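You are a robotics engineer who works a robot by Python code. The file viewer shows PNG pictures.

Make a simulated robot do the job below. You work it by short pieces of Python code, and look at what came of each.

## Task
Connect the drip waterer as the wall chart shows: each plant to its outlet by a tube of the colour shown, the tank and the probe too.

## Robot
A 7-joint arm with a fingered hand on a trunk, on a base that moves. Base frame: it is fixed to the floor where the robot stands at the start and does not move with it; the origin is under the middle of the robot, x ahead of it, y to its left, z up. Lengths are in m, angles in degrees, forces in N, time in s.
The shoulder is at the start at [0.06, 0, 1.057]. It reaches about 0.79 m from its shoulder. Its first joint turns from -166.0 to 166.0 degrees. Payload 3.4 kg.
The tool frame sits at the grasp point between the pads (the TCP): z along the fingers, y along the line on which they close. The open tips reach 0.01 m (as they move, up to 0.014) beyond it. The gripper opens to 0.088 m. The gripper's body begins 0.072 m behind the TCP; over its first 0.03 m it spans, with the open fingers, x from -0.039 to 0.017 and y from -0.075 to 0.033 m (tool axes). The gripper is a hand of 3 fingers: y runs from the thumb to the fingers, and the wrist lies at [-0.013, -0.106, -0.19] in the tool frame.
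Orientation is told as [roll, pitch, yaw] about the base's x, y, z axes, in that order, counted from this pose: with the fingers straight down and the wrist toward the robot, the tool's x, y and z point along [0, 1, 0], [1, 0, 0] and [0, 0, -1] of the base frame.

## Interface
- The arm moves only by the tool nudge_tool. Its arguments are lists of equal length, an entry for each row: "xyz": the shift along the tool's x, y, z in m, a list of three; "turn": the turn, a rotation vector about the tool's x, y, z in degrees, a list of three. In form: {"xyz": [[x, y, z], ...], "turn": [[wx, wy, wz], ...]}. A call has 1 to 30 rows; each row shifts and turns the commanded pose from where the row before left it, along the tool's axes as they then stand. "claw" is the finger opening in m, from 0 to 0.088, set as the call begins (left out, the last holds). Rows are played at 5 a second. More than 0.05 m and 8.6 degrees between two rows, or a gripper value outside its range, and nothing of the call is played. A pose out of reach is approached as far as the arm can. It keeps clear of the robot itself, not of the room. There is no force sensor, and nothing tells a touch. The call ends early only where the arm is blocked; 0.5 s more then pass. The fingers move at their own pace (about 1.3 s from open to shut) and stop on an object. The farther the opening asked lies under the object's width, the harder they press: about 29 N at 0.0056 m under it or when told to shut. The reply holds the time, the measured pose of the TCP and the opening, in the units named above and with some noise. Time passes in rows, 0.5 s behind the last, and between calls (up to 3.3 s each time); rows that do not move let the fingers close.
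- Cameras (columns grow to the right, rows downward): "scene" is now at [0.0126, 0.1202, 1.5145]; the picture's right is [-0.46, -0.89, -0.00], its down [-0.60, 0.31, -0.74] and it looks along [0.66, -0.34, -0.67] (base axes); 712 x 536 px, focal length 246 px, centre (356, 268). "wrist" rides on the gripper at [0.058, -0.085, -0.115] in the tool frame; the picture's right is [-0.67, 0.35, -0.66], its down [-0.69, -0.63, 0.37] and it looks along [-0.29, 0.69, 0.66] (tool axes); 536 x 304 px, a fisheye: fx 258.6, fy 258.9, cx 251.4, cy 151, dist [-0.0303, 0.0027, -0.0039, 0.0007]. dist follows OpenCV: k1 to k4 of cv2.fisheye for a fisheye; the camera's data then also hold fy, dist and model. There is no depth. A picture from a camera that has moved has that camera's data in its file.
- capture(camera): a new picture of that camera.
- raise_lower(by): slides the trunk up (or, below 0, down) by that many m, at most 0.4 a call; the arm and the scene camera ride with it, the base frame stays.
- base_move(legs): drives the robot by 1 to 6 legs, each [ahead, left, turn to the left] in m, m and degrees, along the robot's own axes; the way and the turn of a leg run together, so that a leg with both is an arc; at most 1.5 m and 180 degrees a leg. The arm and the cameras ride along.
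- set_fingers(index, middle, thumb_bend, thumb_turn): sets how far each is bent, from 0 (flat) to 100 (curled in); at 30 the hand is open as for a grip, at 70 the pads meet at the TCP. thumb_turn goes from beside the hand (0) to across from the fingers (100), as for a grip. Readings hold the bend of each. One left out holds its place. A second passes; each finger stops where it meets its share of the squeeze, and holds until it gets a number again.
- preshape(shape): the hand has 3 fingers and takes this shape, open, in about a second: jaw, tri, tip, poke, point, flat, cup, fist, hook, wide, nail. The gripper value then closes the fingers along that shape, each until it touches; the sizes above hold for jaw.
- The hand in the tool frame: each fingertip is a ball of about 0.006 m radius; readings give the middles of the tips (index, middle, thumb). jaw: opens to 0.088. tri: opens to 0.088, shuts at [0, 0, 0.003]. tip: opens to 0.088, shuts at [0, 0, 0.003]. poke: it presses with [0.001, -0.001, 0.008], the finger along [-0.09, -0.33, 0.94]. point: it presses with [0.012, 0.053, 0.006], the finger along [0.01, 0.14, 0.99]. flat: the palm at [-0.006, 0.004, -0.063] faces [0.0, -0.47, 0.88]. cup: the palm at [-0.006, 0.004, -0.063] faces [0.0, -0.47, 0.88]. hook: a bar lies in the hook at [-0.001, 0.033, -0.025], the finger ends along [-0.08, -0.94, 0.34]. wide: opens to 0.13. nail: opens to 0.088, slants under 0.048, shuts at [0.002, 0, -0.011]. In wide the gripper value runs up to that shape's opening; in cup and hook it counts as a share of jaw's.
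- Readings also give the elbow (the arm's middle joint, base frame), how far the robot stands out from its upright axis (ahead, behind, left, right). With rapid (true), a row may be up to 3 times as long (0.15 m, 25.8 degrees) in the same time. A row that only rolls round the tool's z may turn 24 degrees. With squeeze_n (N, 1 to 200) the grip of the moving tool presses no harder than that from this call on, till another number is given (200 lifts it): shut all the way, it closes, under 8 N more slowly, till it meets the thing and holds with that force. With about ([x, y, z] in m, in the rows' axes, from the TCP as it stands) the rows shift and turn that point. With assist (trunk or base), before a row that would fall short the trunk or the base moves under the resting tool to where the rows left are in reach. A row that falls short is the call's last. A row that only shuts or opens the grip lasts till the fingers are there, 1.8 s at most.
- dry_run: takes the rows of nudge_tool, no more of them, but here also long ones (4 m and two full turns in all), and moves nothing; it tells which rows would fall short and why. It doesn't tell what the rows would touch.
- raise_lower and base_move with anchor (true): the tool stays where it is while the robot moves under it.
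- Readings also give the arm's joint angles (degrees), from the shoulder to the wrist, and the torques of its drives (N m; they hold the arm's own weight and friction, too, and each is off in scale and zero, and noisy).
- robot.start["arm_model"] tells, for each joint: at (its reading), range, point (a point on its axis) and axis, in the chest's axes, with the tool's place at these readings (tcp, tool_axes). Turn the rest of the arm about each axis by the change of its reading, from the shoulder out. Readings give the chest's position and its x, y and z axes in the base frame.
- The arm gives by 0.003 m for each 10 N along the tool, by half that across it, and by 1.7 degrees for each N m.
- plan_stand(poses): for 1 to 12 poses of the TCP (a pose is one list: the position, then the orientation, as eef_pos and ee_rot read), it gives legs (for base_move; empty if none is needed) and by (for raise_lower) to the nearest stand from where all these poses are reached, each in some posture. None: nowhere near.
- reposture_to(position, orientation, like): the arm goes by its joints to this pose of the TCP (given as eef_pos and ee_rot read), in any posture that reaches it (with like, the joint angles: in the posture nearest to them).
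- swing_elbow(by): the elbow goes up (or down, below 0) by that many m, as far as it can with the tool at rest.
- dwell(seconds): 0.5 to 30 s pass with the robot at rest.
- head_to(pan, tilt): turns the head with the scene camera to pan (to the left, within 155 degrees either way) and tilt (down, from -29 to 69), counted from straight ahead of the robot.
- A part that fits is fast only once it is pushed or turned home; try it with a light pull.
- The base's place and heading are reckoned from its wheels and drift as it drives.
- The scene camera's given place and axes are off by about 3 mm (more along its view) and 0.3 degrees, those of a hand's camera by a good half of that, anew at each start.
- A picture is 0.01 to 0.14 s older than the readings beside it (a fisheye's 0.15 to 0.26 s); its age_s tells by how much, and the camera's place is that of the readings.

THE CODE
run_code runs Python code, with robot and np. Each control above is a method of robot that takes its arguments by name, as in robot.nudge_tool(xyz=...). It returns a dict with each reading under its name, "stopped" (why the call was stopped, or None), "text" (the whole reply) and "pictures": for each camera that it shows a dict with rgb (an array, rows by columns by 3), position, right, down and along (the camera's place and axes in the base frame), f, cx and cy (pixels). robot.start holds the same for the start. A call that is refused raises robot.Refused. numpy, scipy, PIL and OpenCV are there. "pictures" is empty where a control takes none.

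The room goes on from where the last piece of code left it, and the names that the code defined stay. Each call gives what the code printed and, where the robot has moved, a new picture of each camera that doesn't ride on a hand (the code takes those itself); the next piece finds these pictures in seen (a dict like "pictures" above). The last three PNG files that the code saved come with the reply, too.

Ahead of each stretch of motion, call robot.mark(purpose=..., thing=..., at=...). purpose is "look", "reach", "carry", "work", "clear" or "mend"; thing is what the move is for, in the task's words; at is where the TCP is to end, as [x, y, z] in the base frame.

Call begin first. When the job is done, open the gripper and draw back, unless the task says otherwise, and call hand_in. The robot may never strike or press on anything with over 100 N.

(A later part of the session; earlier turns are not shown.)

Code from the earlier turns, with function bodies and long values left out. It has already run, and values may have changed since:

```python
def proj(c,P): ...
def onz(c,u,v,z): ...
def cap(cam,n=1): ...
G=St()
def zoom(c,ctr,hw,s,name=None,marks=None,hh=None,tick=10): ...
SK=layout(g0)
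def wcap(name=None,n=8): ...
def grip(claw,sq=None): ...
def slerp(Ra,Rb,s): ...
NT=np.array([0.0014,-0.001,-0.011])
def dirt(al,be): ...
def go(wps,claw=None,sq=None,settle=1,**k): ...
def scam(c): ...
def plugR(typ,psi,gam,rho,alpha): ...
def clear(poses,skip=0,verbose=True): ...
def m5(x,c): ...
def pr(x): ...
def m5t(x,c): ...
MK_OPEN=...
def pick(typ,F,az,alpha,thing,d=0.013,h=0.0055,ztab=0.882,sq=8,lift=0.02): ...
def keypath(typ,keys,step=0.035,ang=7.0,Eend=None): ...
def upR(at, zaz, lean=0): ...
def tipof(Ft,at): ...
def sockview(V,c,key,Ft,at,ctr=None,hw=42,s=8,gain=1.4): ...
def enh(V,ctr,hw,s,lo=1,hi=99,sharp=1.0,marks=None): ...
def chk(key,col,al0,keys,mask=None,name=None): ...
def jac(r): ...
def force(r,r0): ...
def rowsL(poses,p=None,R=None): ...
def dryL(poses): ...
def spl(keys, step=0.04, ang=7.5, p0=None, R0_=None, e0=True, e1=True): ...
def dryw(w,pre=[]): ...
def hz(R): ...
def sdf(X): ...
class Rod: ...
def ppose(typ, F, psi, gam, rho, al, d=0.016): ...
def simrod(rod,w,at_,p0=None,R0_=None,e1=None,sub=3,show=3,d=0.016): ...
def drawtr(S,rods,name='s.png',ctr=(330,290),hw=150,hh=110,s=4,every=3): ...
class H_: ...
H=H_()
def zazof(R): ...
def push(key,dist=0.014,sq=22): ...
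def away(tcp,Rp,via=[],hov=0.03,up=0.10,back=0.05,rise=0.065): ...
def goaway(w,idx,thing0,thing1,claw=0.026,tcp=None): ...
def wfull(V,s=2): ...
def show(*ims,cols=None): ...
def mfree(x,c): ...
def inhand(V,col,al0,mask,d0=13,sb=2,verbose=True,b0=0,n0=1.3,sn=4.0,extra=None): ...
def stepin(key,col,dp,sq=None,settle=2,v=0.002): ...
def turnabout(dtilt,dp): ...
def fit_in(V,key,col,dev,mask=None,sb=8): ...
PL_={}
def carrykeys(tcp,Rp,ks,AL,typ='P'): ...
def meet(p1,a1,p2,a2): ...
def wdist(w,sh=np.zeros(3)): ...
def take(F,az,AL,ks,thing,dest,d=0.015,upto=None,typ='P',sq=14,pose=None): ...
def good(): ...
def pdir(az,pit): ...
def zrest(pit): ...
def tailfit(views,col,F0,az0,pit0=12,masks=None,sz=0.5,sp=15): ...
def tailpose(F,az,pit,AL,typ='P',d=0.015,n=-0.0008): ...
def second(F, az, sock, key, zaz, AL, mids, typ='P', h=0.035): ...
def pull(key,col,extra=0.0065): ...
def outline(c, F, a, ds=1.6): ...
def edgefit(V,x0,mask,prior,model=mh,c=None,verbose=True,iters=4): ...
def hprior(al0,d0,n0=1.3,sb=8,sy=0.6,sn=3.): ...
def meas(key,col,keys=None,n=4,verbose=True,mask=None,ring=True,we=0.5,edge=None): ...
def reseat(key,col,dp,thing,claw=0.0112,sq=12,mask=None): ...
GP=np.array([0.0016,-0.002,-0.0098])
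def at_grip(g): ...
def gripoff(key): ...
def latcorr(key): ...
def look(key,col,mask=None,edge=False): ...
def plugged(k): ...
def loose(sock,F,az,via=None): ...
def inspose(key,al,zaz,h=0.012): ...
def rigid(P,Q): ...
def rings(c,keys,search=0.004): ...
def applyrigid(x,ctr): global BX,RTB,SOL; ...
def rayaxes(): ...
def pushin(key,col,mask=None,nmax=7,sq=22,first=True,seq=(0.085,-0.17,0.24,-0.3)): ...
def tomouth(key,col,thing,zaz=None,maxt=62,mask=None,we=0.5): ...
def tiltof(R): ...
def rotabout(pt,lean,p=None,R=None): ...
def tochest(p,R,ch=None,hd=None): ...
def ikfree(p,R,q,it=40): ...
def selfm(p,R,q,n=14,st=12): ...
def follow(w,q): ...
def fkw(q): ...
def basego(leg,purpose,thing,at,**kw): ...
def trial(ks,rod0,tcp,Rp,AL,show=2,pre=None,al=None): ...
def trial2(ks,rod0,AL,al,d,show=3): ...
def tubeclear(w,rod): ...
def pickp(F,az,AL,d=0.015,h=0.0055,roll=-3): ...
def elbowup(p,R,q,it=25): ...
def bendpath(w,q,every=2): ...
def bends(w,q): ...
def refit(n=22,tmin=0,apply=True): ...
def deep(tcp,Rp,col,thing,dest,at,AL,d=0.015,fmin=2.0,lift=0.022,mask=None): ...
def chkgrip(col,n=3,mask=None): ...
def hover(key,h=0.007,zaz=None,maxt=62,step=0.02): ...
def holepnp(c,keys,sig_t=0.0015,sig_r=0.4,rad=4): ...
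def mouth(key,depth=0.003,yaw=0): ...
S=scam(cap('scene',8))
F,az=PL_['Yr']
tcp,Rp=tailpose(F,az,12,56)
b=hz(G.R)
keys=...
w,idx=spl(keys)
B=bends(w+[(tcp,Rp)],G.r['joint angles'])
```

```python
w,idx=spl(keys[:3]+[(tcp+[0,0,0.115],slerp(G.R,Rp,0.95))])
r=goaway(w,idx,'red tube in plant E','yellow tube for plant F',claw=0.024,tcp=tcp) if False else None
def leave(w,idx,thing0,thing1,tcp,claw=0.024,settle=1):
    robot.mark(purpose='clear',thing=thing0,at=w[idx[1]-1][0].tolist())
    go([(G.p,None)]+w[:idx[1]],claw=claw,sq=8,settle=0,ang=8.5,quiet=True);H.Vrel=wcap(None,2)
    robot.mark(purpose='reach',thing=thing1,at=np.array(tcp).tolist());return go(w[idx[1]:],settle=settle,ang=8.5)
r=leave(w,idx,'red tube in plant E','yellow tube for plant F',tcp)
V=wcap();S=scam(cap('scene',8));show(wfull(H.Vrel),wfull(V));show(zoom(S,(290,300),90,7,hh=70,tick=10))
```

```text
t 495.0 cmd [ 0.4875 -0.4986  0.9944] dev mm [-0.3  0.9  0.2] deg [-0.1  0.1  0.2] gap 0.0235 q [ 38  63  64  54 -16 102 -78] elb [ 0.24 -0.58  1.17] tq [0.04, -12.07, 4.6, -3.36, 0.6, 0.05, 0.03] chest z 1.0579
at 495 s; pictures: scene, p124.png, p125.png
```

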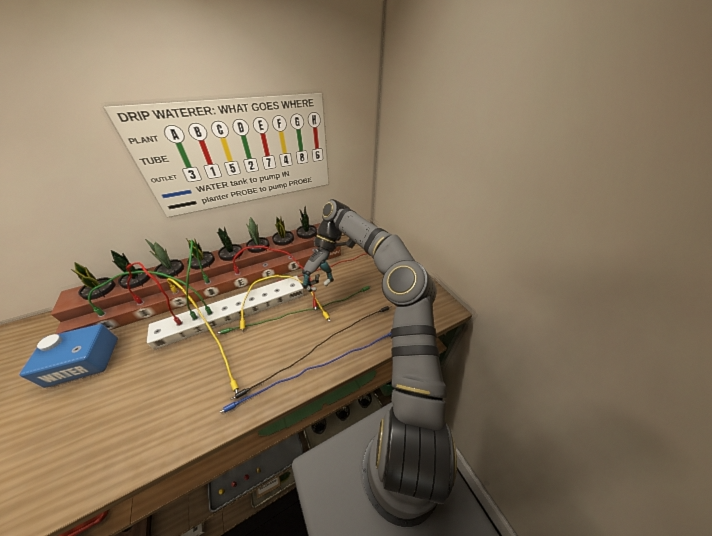

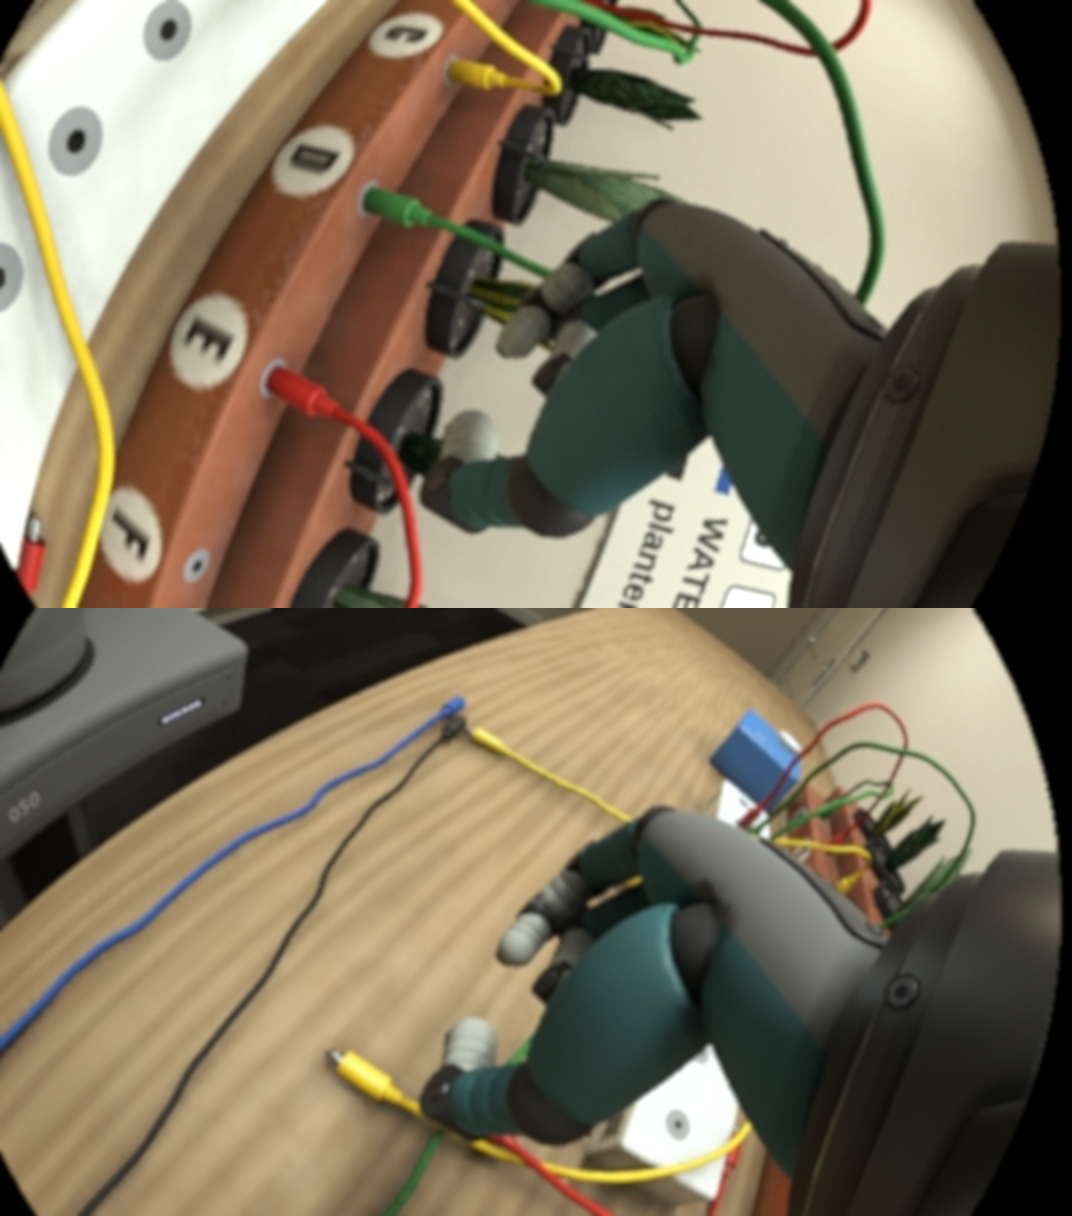

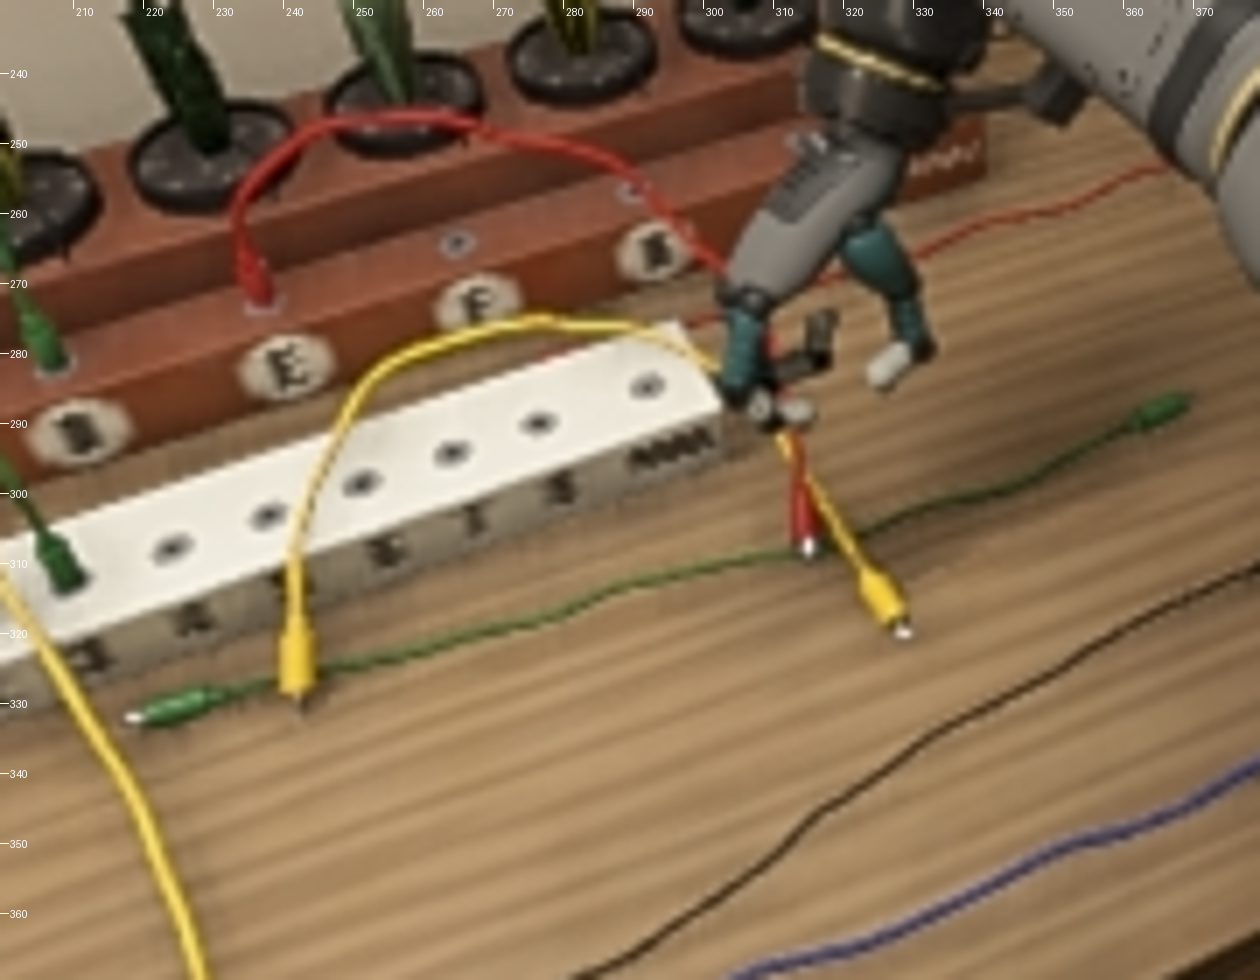

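```python
def tailpose(F,az,pit,AL,typ='P',d=0.015,n=-0.0028,roll=0):
    R=plugR(typ,az,pit,roll,AL);a=pdir(az,pit);nv=np.cross(R[:,1],a);nv*=np.sign(nv@R[:,2]);g=F-a*d-nv*n;g[2]=max(g[2],0.885);return g-R@NT,R
F,az,pit,ims=tailfit([V,S],'yellow',F,az,pit0=12,masks=[MK_OPEN,None],sp=8);print(F,az,pit)
Fr,azr,pitr,im2=tailfit([S],'red',onz(S,314.5,305.5,0.89),158,pit0=25);print(Fr,azr,pitr);PL_['Et']=(Fr,azr);show(*ims,*im2)
# red arch from two views
def trace(S,ps,Vc,pw,z0=0.89,z1=1.12):
    t=np.linspace(0,len(pw)-1,400);c=np.stack([np.interp(t,np.arange(len(pw)),np.array(pw)[:,j]) for j in(0,1)],1);o=[]
    for u in ps:
        zs=np.arange(z0,z1,0.002);E=[np.linalg.norm(c-proj(Vc,onz(S,*u,z)),axis=1).min() for z in zs];k=np.argmin(E);o.append(onz(S,*u,zs[k]));print(u,round(E[k],1),o[-1].round(3))
    return o
o=trace(S,[(233.5,260),(238,252),(245,247.5),(252,246.3)],H.Vrel,np.array([(335,412),(375,435),(400,470),(412,520),(418,570),(415,605)])/2)
o=trace(S,[(313.5,296),(310,280),(303,268),(297,262)],V,np.array([(490,525),(520,545),(560,570),(610,605)])/2)
```

```text
fit [ 461.64 -498.06  887.95  172.38   10.02] rms 1.02
[ 0.4616 -0.4981  0.8879] 172.38343094036318 10.022813801432642
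fit [ 527.77 -487.43  887.61  154.92   23.16] rms 0.95
[ 0.5278 -0.4874  0.8876] 154.92191716051997 23.163977581583794
(233.5, 260) 0.1 [ 0.752 -0.329  1.002]
(238, 252) 0.3 [ 0.769 -0.351  1.014]
(245, 247.5) 0.1 [ 0.762 -0.375  1.026]
(252, 246.3) 20.5 [ 0.771 -0.398  1.016]
(313.5, 296) 0.1 [ 0.555 -0.501  0.9  ]
(310, 280) 9.1 [ 0.604 -0.516  0.926]
(303, 268) 59.6 [ 0.648 -0.516  0.948]
(297, 262) 84.7 [ 0.71  -0.519  0.93 ]
at 495 s; pictures: p126.png
```

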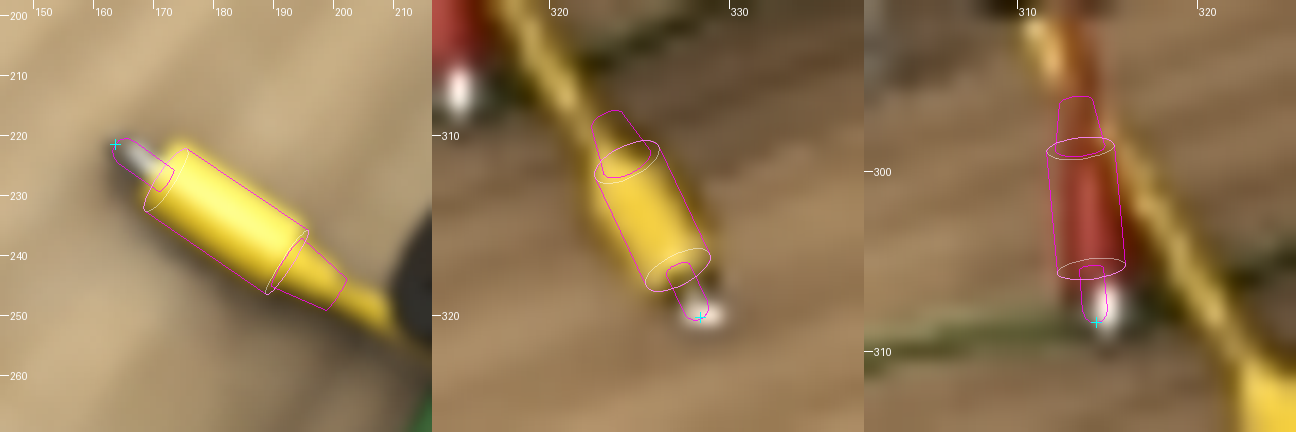

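```python
AL=57;tcp,Rp=tailpose(F,az,pit,AL,d=0.0145)
ks=[((0.455,-0.445,0.93),az-8,8,0),((0.475,-0.43,1.03),168,30,0),((0.565,-0.53,1.10),186,64,0),((0.68,-0.575,1.045),200,87,0),((0.742,-0.485,0.99),198,90,0),(SK['F']+[-0.003,-0.004,.038],195,90,0)]
w2,idx2=spl([(tcp+[0,0,0.022],Rp,3)]+[ppose('P',k[0],*k[1:4],AL,d=0.015) for k in ks],p0=tcp,R0_=Rp);d=dryw(w2,[(tcp+[0,0,0.03],Rp),(tcp,Rp)]);clear(w2[5:]);print(wdist(w2).round(2))
if not d.get('would fall short'):
    w,idx=spl([(tcp+[0,0,0.028],Rp,1.3)]);r=go(w,settle=2,ang=8.5);V=wcap()
    F,az,pit,ims=tailfit([V],'yellow',F,az,pit0=pit,masks=[MK_OPEN],sp=4);print(F,az,pit)
    tcp,Rp=tailpose(F,az,pit,AL,d=0.0145);print(tcp+Rp@NT)
    show(*ims,*deep(tcp,Rp,'yellow','yellow tube','plant F',SK['F']+[0,0,0.05],AL,fmin=-9,lift=0.015))
```

```text
22 rows (every 1): would fall short: row 17, 18, 19, 20, 21, 22, 23, 24 (row 17: the arm is stretched; short by 0.013 m and 3.0 degrees; no clear posture reaches the last pose from here; it does with the base 0.1 m ahead and 0.0 to the left; it does with the tool turned by [-6.0, -23.0, -18.0] degrees about the base axes; with assist the robot loo
clearance mm (row, ball): {'upper': (17, 16, 3), 'plants': (20, 16, 3)}
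[0.52 0.52 0.51 0.49 0.49 0.48 0.47 0.48 0.48 0.5  0.52 0.53 0.55 0.56 0.58 0.61 0.62 0.62 0.62 0.62 0.61 0.61]
at 495 s; pictures: scene
```

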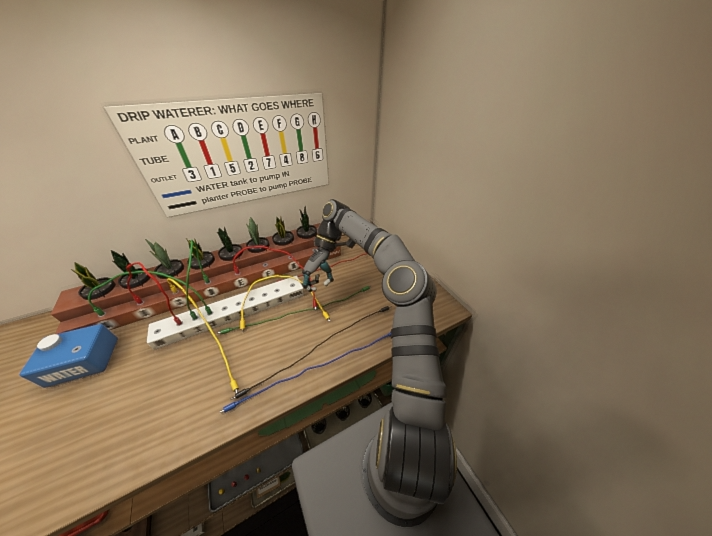

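```python
PL_['Yr']=(F,az);pitYr=pit
F,az,pit,ims=tailfit([S],'yellow',PL_['Yn'][0],159,pit0=24);print(F,az,pit)
AL=57;tcp,Rp=tailpose(F,az,pit,AL,d=0.0145);clear([(tcp,Rp)])
for za in(10,15,20,25,30):
    R=upR(dirt(AL,0),za);print(za,end=' ');clear([(SK['4']+[0,0,h]-R@GP,R) for h in(0.03,0.02,0.011)])
ks=[((0.58,-0.275,0.945),az+8,52,0),((0.62,-0.27,0.975),188,82,0),(SK['4']+[-0.002,-0.002,.036],200,90,0)]
rodY=Rod([F,F-pdir(az,pit)*0.03,(0.62,-0.29,0.925),(0.68,-0.33,0.935),(0.695,-0.42,0.93),(0.64,-0.50,0.915),(0.56,-0.508,0.895),PL_['Yr'][0]],L=0.48,Lg=0.14);print(rodY.len0)
for i in range(5):rodY.step((F,pdir(az,pit)),None)
w2,idx2,rod=trial(ks,rodY,tcp,Rp,AL,show=2);print(tubeclear(w2,rod));clear(w2[3:])
w,idx=spl([(tcp+[-0.02,-0.02,0.11],slerp(G.R,Rp,0.9)),(tcp+[0,0,0.03],Rp,1.3)]);d=dryw(w2,w+[(tcp,Rp)]);drawtr(S,[rod],ctr=(290,290),hw=90,hh=70,s=6)
```

```text
fit [ 577.35 -271.81  887.82  157.28   27.56] rms 1.0
[ 0.5774 -0.2718  0.8878] 157.28175266143953 27.563820085532015
clearance mm (row, ball): {'table': (0, 0, 3), 'pump': (-3, 0, 7)}
10 clearance mm (row, ball): {'plug3': (2, 2, 2), 'pump': (3, 2, 3)}
15 clearance mm (row, ball): {'plug3': (4, 0, 2), 'pump': (3, 2, 3)}
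20 clearance mm (row, ball): {'plug3': (7, 2, 2), 'pump': (3, 2, 3)}
25 clearance mm (row, ball): {'plug3': (9, 0, 2), 'pump': (3, 2, 3)}
30 clearance mm (row, ball): {'plug3': (12, 0, 2), 'pump': (3, 2, 3)}
0.5124268028613379
  1 [ 0.59 -0.28  0.9 ] wd 0.52 tail [ 0.482 -0.558  0.888] 194 2 My 5 |M| 7
* 2 [ 0.59 -0.28  0.91] wd 0.52 tail [ 0.484 -0.562  0.888] 196 2 My 10 |M| 11
  3 [ 0.59 -0.28  0.93] wd 0.50 tail [ 0.486 -0.566  0.888] 197 2 My 12 |M| 14
  5 [ 0.59 -0.28  0.95] wd 0.47 tail [ 0.492 -0.572  0.888] 199 2 My 17 |M| 21
* 6 [ 0.6  -0.28  0.96] wd 0.46 tail [ 0.495 -0.575  0.888] 200 3 My 18 |M| 24
  7 [ 0.6  -0.28  0.97] wd 0.46 tail [ 0.498 -0.578  0.888] 201 3 My 18 |M| 28
  9 [ 0.62 -0.27  0.98] wd 0.45 tail [ 0.506 -0.583  0.888] 202 3 My 14 |M| 32
* 11 [ 0.64 -0.26  0.98] wd 0.47 tail [ 0.508 -0.585  0.887] 218 -21 My 0 |M| 17
* 13 [ 0.66 -0.25  0.97] wd 0.49 tail [ 0.508 -0.587  0.887] 230 -25 My -7 |M| 15
end [ 0.507 -0.591  0.887] 236 -26
[(32, 11), (41, 11), (45, 11), (47, 11), (50, 11), (53, 11), (54, 10), (54, 10), (52, 10), (50, 10), (43, 10), (38, 10), (26, 13), (15, 13)]
clearance mm (row, ball): {'plug3': (19, 10, 2)}
14 rows (every 1): every row is in reach
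at 495 s; pictures: scene, s.png
```

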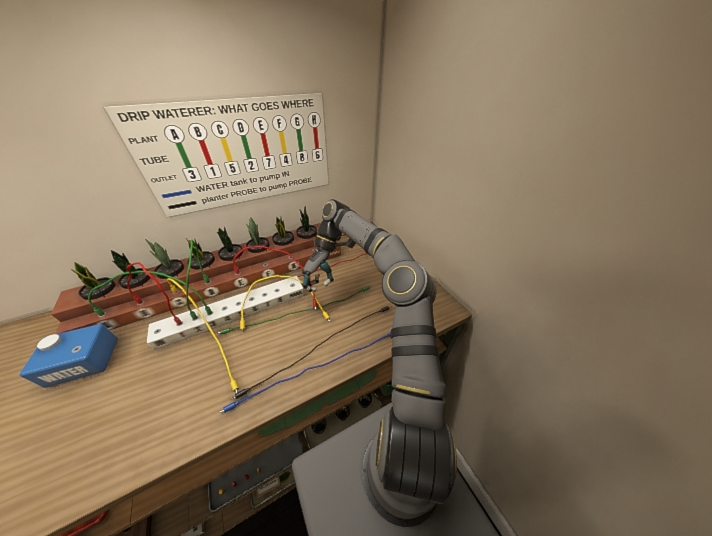

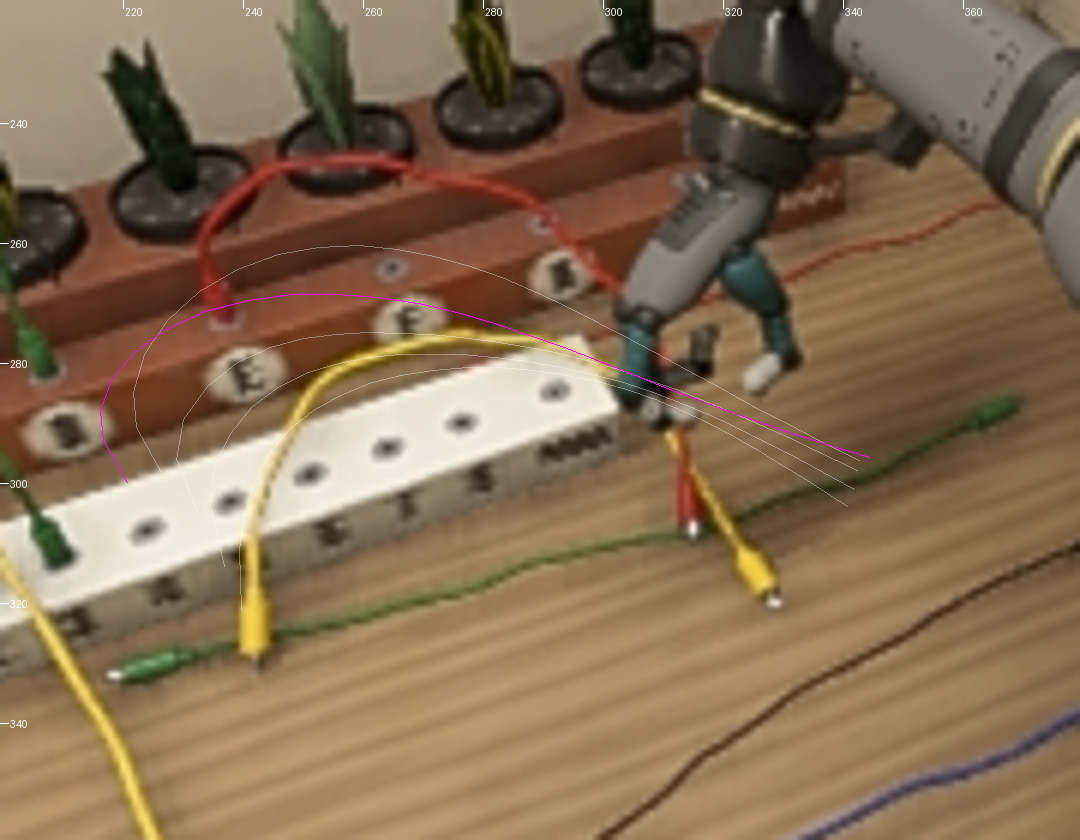

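```python
PL_['Yn']=(F,az);pitYn=pit;F,az=PL_['Yr'];pit=pitYr
AL=57;tcp,Rp=tailpose(F,az,pit,AL,d=0.0145)
rodY=Rod([F,F-pdir(az,pit)*0.03,(0.555,-0.503,0.895),(0.63,-0.49,0.92),(0.68,-0.42,0.93),(0.67,-0.335,0.935),(0.62,-0.292,0.925),PL_['Yn'][0]],L=0.48,Lg=0.14,mu=1.0);print(rodY.len0)
for i in range(5):rodY.step((F,pdir(az,pit)),None)
ks=[((0.445,-0.45,0.93),az-8,8,0),((0.465,-0.44,1.03),166,25,0),((0.56,-0.53,1.09),176,58,0),((0.675,-0.575,1.045),180,84,0),((0.742,-0.485,0.99),174,90,0),(SK['F']+[-0.003,-0.004,.038],171,90,0)]
w2,idx2,rod=trial(ks,rodY,tcp,Rp,AL,show=2);print(tubeclear(w2,rod));clear(w2[5:]);d=dryw(w2+[(w2[-1][0]-[0,0,0.045],w2[-1][1])],[(tcp+[0,0,0.03],Rp),(tcp,Rp)])
R=upR(dirt(AL,0),-9);clear([(SK['F']+[0,0,0.011]-R@GP,R)]);drawtr(S,[rod],ctr=(290,280),hw=90,hh=80,s=6)
```

```text
0.48026763721167237
  1 [ 0.47 -0.5   0.9 ] wd 0.52 tail [ 0.588 -0.236  0.911] 127 -11 My 2 |M| 2
* 2 [ 0.46 -0.47  0.91] wd 0.50 tail [ 0.588 -0.236  0.914] 127 -9 My 3 |M| 3
* 3 [ 0.46 -0.45  0.94] wd 0.48 tail [ 0.587 -0.236  0.914] 128 -8 My 5 |M| 6
  5 [ 0.48 -0.44  1.02] wd 0.48 tail [ 0.589 -0.234  0.914] 127 -8 My 9 |M| 9
* 6 [ 0.49 -0.45  1.04] wd 0.48 tail [ 0.59  -0.233  0.908] 125 -14 My 10 |M| 10
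  7 [ 0.51 -0.46  1.06] wd 0.49 tail [ 0.592 -0.236  0.896] 125 -24 My 12 |M| 12
  9 [ 0.55 -0.51  1.09] wd 0.52 tail [ 0.593 -0.239  0.888] 125 -31 My 15 |M| 19
* 10 [ 0.58 -0.53  1.1 ] wd 0.53 tail [ 0.594 -0.239  0.888] 122 -31 My 15 |M| 21
  11 [ 0.6  -0.55  1.09] wd 0.54 tail [ 0.596 -0.241  0.888] 120 -33 My 13 |M| 23
  13 [ 0.67 -0.57  1.06] wd 0.56 tail [ 0.598 -0.244  0.888] 117 -38 My 2 |M| 22
* 14 [ 0.69 -0.57  1.05] wd 0.57 tail [ 0.598 -0.244  0.888] 118 -38 My -1 |M| 20
  15 [ 0.72 -0.55  1.03] wd 0.56 tail [ 0.598 -0.244  0.887] 124 -45 My -3 |M| 15
* 17 [ 0.75 -0.48  1.  ] wd 0.55 tail [ 0.598 -0.243  0.887] 175 -48 My -1 |M| 11
* 19 [ 0.77 -0.42  0.98] wd 0.55 tail [ 0.597 -0.243  0.888] 196 -47 My -0 |M| 9
end [ 0.596 -0.242  0.888] 199 -47
[(34, 11), (36, 11), (37, 11), (39, 11), (42, 11), (44, 11), (45, 11), (47, 11), (49, 11), (51, 11), (51, 11), (50, 11), (46, 11), (41, 11), (37, 11), (33, 11), (33, 11), (34, 11), (34, 11), (34, 11)]
clearance mm (row, ball): {}
21 rows (every 1): every row is in reach

clearance mm (row, ball): {'pump': (10, 0, 16), 'step': (3, 0, 3), 'upper': (15, 0, 3)}
at 495 s; pictures: scene, s.png
```

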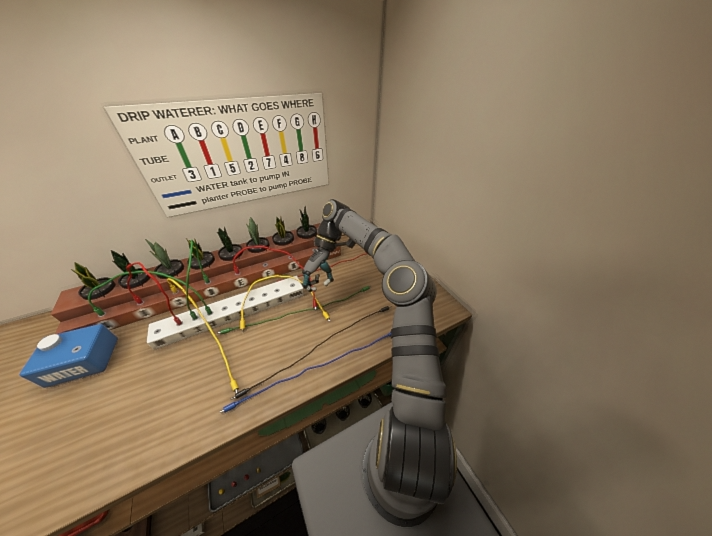

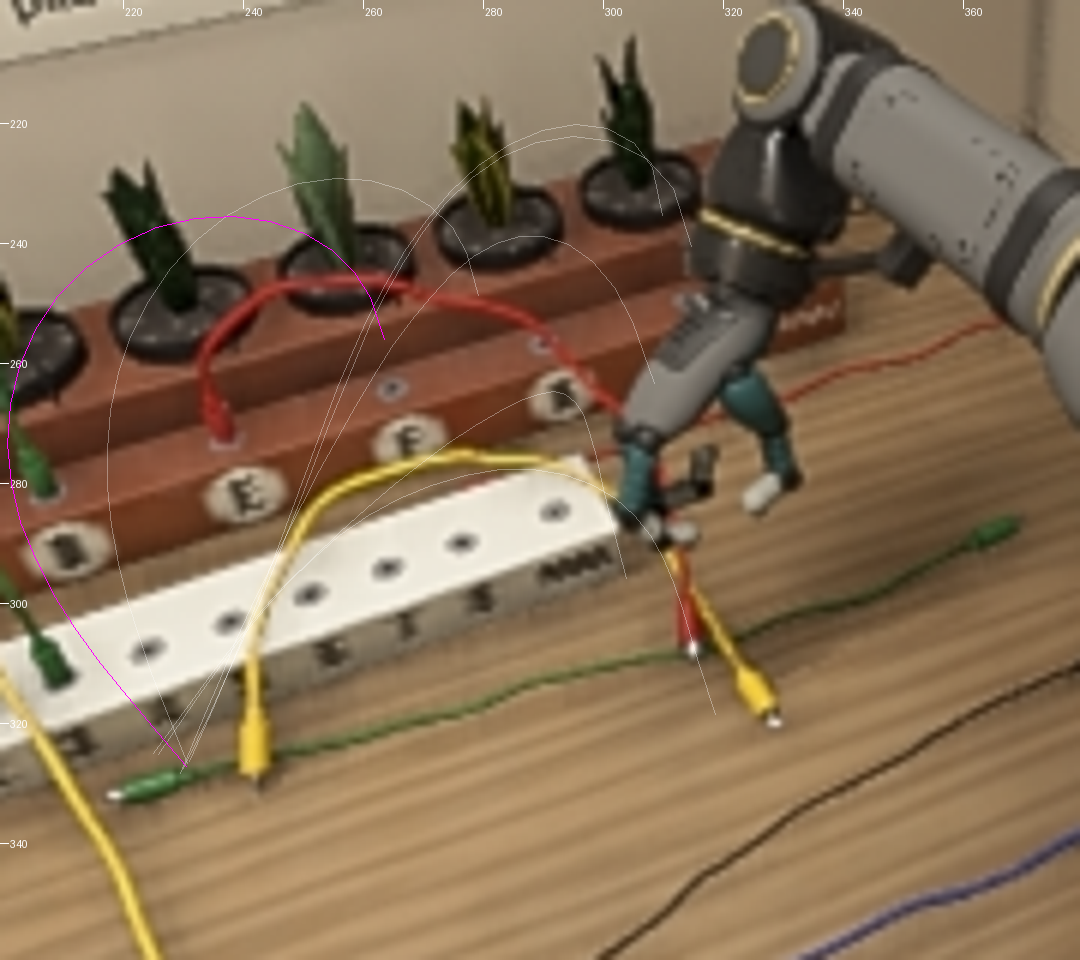

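```python
ks=[((0.445,-0.45,0.925),az-6,2,0),((0.46,-0.445,1.0),168,6,0),((0.555,-0.53,1.04),174,36,0),((0.665,-0.565,1.025),174,72,0),((0.738,-0.485,0.99),171,88,0),(SK['F']+[-0.003,-0.004,.038],170,90,0)]
w2,idx2,rod=trial(ks,rodY,tcp,Rp,AL,show=2);clear(w2[5:]);d=dryw(w2,[(tcp+[0,0,0.03],Rp),(tcp,Rp)])
if not d.get('would fall short'):
    w,idx=spl([(tcp+[0,0,0.028],Rp,1.3)]);r=go(w,settle=2,ang=8.5);V=wcap()
    F,az,pit,ims=tailfit([V],'yellow',F,az,pit0=pit,masks=[MK_OPEN],sp=4);print(F,az,pit)
    tcp,Rp=tailpose(F,az,pit,AL,d=0.0145);print(tcp+Rp@NT)
    show(*ims,*deep(tcp,Rp,'yellow','yellow tube','plant F',SK['F']+[0,0,0.05],AL,fmin=-9,lift=0.015))
```

```text
1 [ 0.47 -0.5   0.9 ] wd 0.52 tail [ 0.588 -0.236  0.911] 127 -11 My 2 |M| 2
* 2 [ 0.46 -0.47  0.91] wd 0.51 tail [ 0.588 -0.236  0.913] 127 -9 My 1 |M| 2
* 3 [ 0.46 -0.45  0.93] wd 0.51 tail [ 0.587 -0.236  0.914] 128 -8 My 2 |M| 4
* 5 [ 0.48 -0.45  1.  ] wd 0.52 tail [ 0.587 -0.235  0.915] 129 -7 My 6 |M| 7
  7 [ 0.52 -0.49  1.03] wd 0.55 tail [ 0.587 -0.234  0.913] 128 -9 My 10 |M| 10
* 9 [ 0.57 -0.53  1.04] wd 0.57 tail [ 0.588 -0.238  0.898] 130 -23 My 12 |M| 14
  11 [ 0.62 -0.55  1.04] wd 0.57 tail [ 0.59  -0.242  0.888] 132 -32 My 11 |M| 18
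  13 [ 0.66 -0.56  1.04] wd 0.57 tail [ 0.59  -0.242  0.888] 131 -31 My 7 |M| 20
* 14 [ 0.68 -0.56  1.03] wd 0.57 tail [ 0.59  -0.242  0.888] 131 -31 My 3 |M| 20
  15 [ 0.71 -0.54  1.02] wd 0.56 tail [ 0.59  -0.242  0.887] 132 -31 My 1 |M| 17
* 17 [ 0.75 -0.48  1.  ] wd 0.55 tail [ 0.589 -0.242  0.887] 173 -47 My -2 |M| 11
* 19 [ 0.77 -0.42  0.98] wd 0.55 tail [ 0.588 -0.242  0.887] 202 -38 My -1 |M| 11
end [ 0.585 -0.24   0.887] 202 -33
clearance mm (row, ball): {}
20 rows (every 1): every row is in reach

t 496.4 cmd [ 0.4734 -0.4986  0.905 ] dev mm [-0.8 -0.4  0.2] deg [ 0.   0.1 -0.1] gap 0.0235 q [ 43  68  60  63 -16  90 -77] elb [ 0.24 -0.6   1.13] tq [0.35, -11.36, 4.86, -2.85, 0.66, 0.04, 0.07] chest z 1.0579
fit [ 459.57 -500.71  888.14  168.47    8.58] rms 1.03
[ 0.4596 -0.5007  0.8881] 168.47123839441832 8.583072124662557
[ 0.474  -0.5037  0.8875]
F [-0.1 -0.4  0.4] dev [-0.6 -0.1 -0. ]
t 499.4 gap 0.0065 tips [[0.0029, 0.0069, -0.0106], [-0.0079, -0.003, -0.0457], [0.0016, -0.0136, -0.0116]] bend [74.0, 98.0, 50.0, 100.0] dev [-0.6 -0.1 -0.1] tq [0.03, -11.76, 5.28, -2.94, 0.65, 0.12, 0.05]
t 500.6 cmd [ 0.471  -0.502   0.8919] dev mm [-1.8 -1.2  0.4] deg [ 0.1  0.2 -0.1] gap 0.0064 q [ 45  70  60  65 -17  88 -75] elb [ 0.24 -0.61  1.13] tq [-0.02, -12.23, 5.44, -3.3, 0.76, 0.15, 0.06] chest z 1.0586
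fit [  2.14  -2.33 -10.93  50.73   0.36  13.27] rms 1.13
n 0.1 pin tip [20.2 -2.2  3.8]
at 501 s; pictures: scene, p127.png
```

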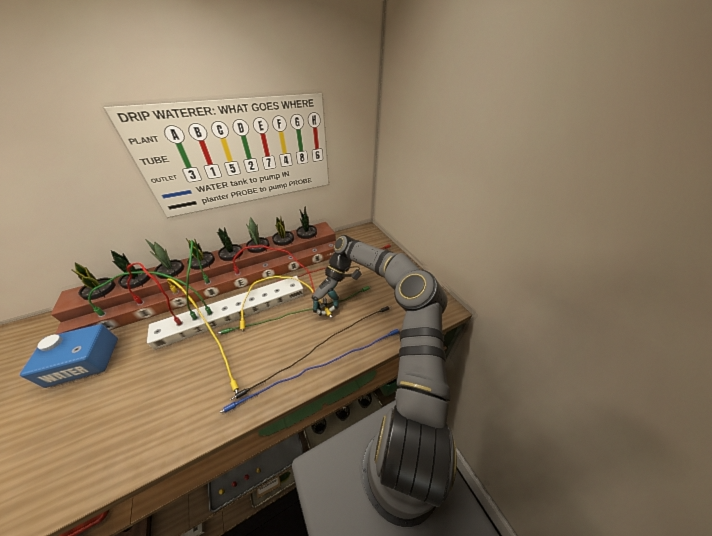

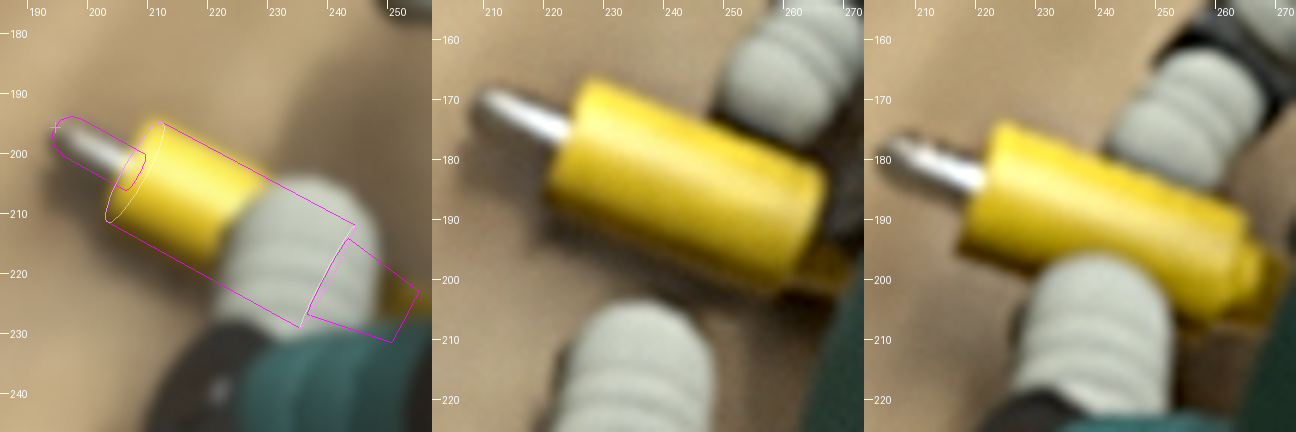

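```python
robot.mark(purpose='mend',thing='yellow tube (grip too shallow)',at=(tcp-[0,0,0.003]).tolist())
r0=go([(tcp-[0,0,0.0003],None,0.008)],settle=0,quiet=True)
tcp2=tcp-[0,0,0.0033]+np.r_[-pdir(az,0)[:2]*0.0008,0]
r=go([(tcp2,None,0.002),(tcp2,None)],claw=0.018,sq=8,settle=0,quiet=True);print(force(r,r0)[0].round(1),(np.array(r['eef_pos'])-G.p)*1e3);V1=wcap(None,2)
grip(0.0,8)
robot.mark(purpose='carry',thing='yellow tube to plant F',at=(SK['F']+[0,0,0.05]).tolist())
r=go([(G.p,None),(G.p+[0,0,0.017],None,0.006)],settle=0);H.al,H.d,H.n0=57,14,-1.5;show(enh(V1,(238,190),36,6),chkgrip('yellow'))
```

```text
[0.4 1.3 3.8] [-0.4097 -0.8189  1.2603]
t 503.9 gap 0.0095 tips [[0.0032, 0.0075, -0.0107], [-0.0068, -0.0036, -0.0472], [0.0017, -0.0147, -0.0122]] bend [75.0, 99.0, 50.0, 100.0] dev [ 0.2 -0.3  0.9] tq [-0.68, -10.65, 4.21, -2.38, 0.22, -0.01, 0.0]
t 505.3 cmd [ 0.4718 -0.5022  0.8906] dev mm [-0.9  0.4  0.5] deg [ 0.1  0.1 -0.1] gap 0.0079 q [ 44  70  60  64 -16  88 -75] elb [ 0.23 -0.61  1.13] tq [-0.07, -12.27, 5.33, -3.26, 0.76, 0.14, 0.06] chest z 1.0586
al 51.8 be 0.7 d 13.9 n -0.3 gap 0.0079
at 505 s; pictures: scene, p128.png
```

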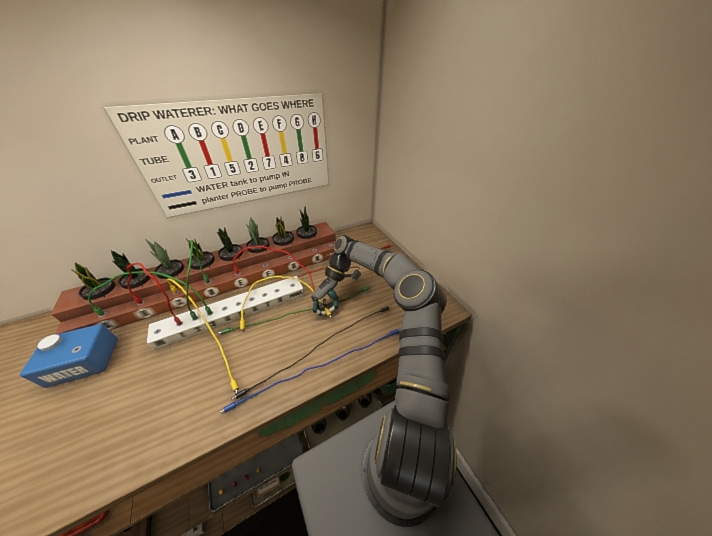

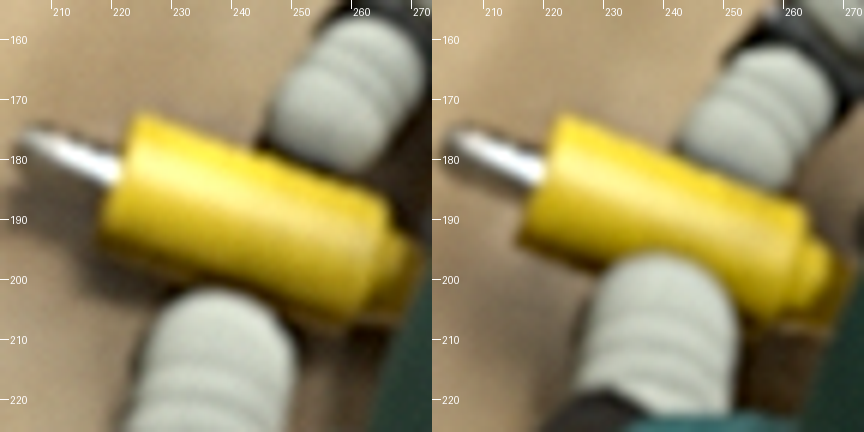

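```python
w2,idx2=spl([ppose('P',k[0],*k[1:4],AL,d=0.0145) for k in ks]);d=dryw(w2)
r=go(w2[:idx2[1]],claw=0.0,sq=22,settle=0,ang=8.5);im=chkgrip('yellow');S=scam(cap('scene',6));show(im,zoom(S,(290,300),70,7,hh=60,tick=10))
```

```text
19 rows (every 1): every row is in reach

t 506.9 cmd [ 0.4835 -0.4519  1.0059] dev mm [ 0.8  0.3 -0.2] deg [ 0.1  0.2 -0. ] gap 0.0063 q [ 39  60  65  61 -10  95 -65] elb [ 0.24 -0.58  1.18] tq [-0.27, -10.91, 4.72, -3.77, 0.64, 0.05, 0.06] chest z 1.0586
al 52.1 be -1.0 d 15.0 n 0.6 gap 0.0063
at 508 s; pictures: scene, p129.png
```

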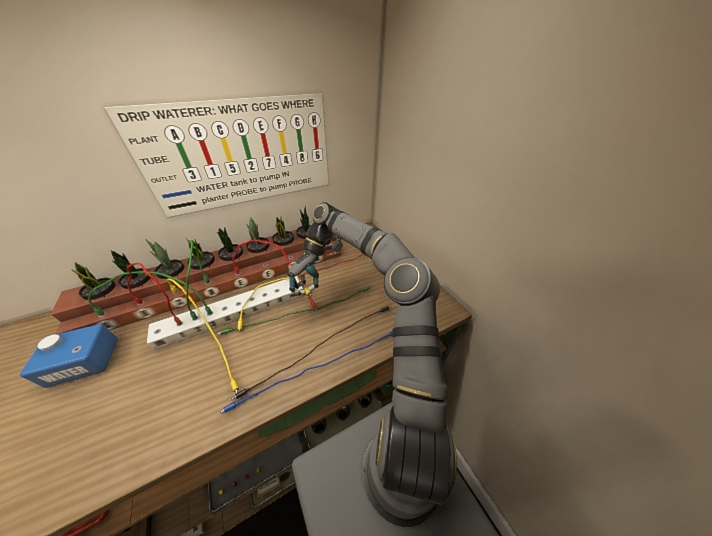

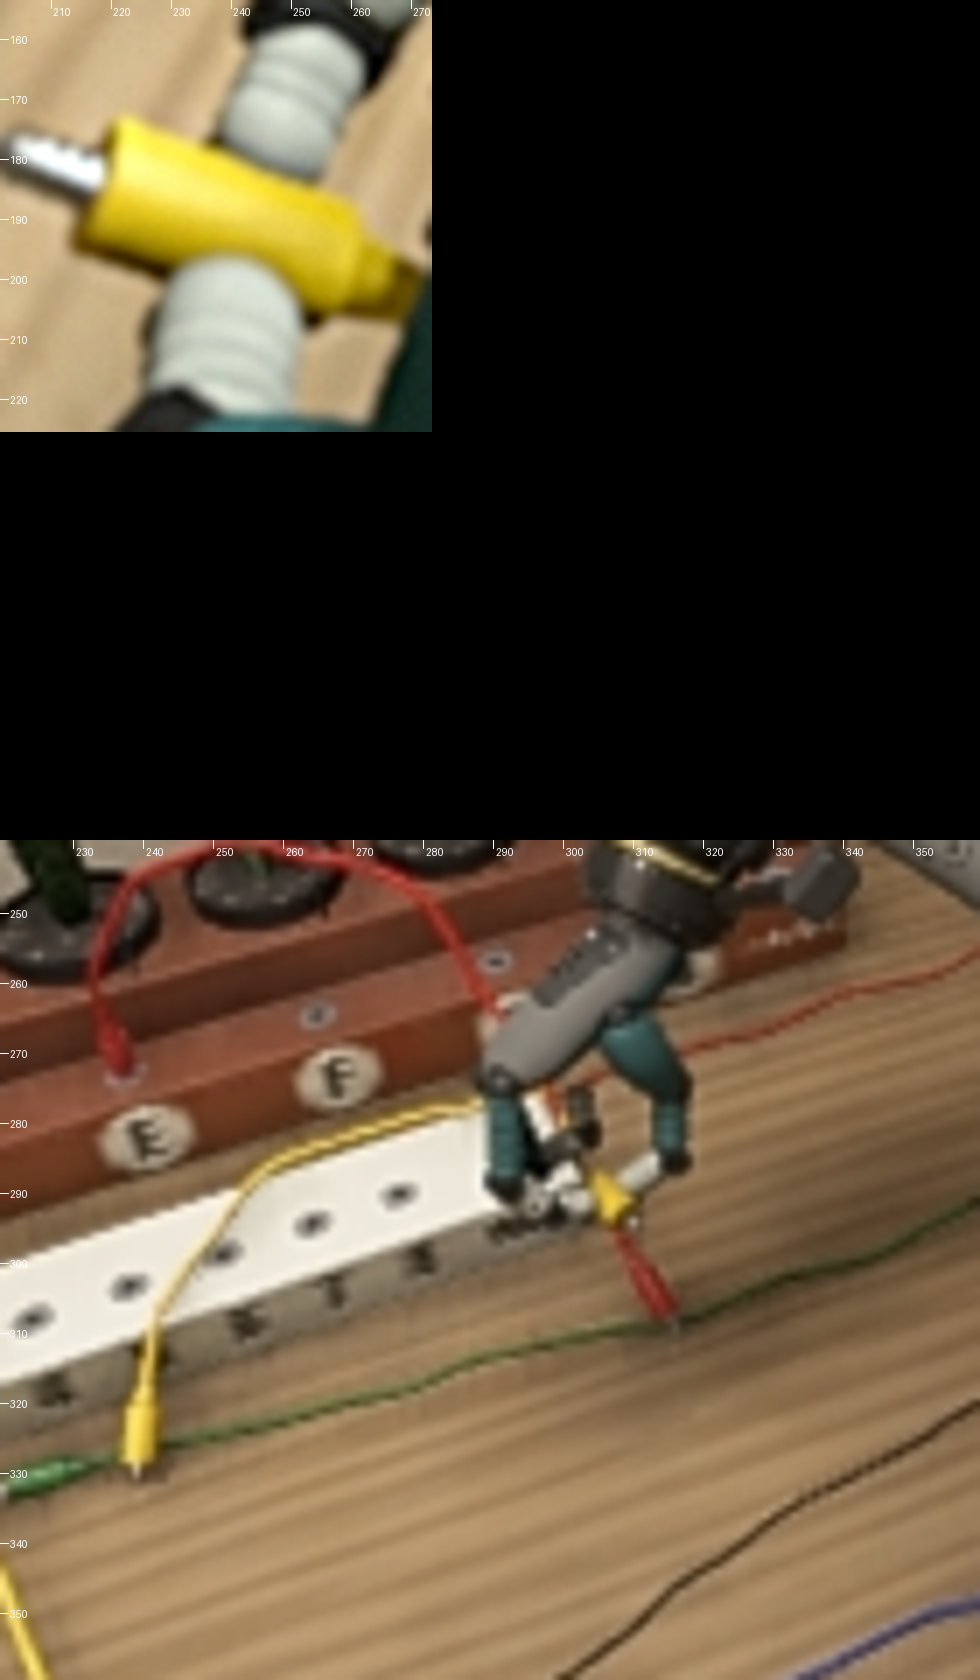

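```python
V=wcap(None,6);show(wfull(V,3))
Fr,azr,pitr,im2=tailfit([S],'red',onz(S,314.3,306.5,0.89),180,pit0=35,sp=20);print(Fr,azr,pitr);show(zoom(S,(290,275),35,14,hh=40,tick=5))
```

```text
fit [ 528.36 -486.05  888.56  184.77   34.03] rms 0.75
[ 0.5284 -0.4861  0.8886] 184.7683128812987 34.02933088268499
at 508 s; pictures: p130.png, p131.png
```

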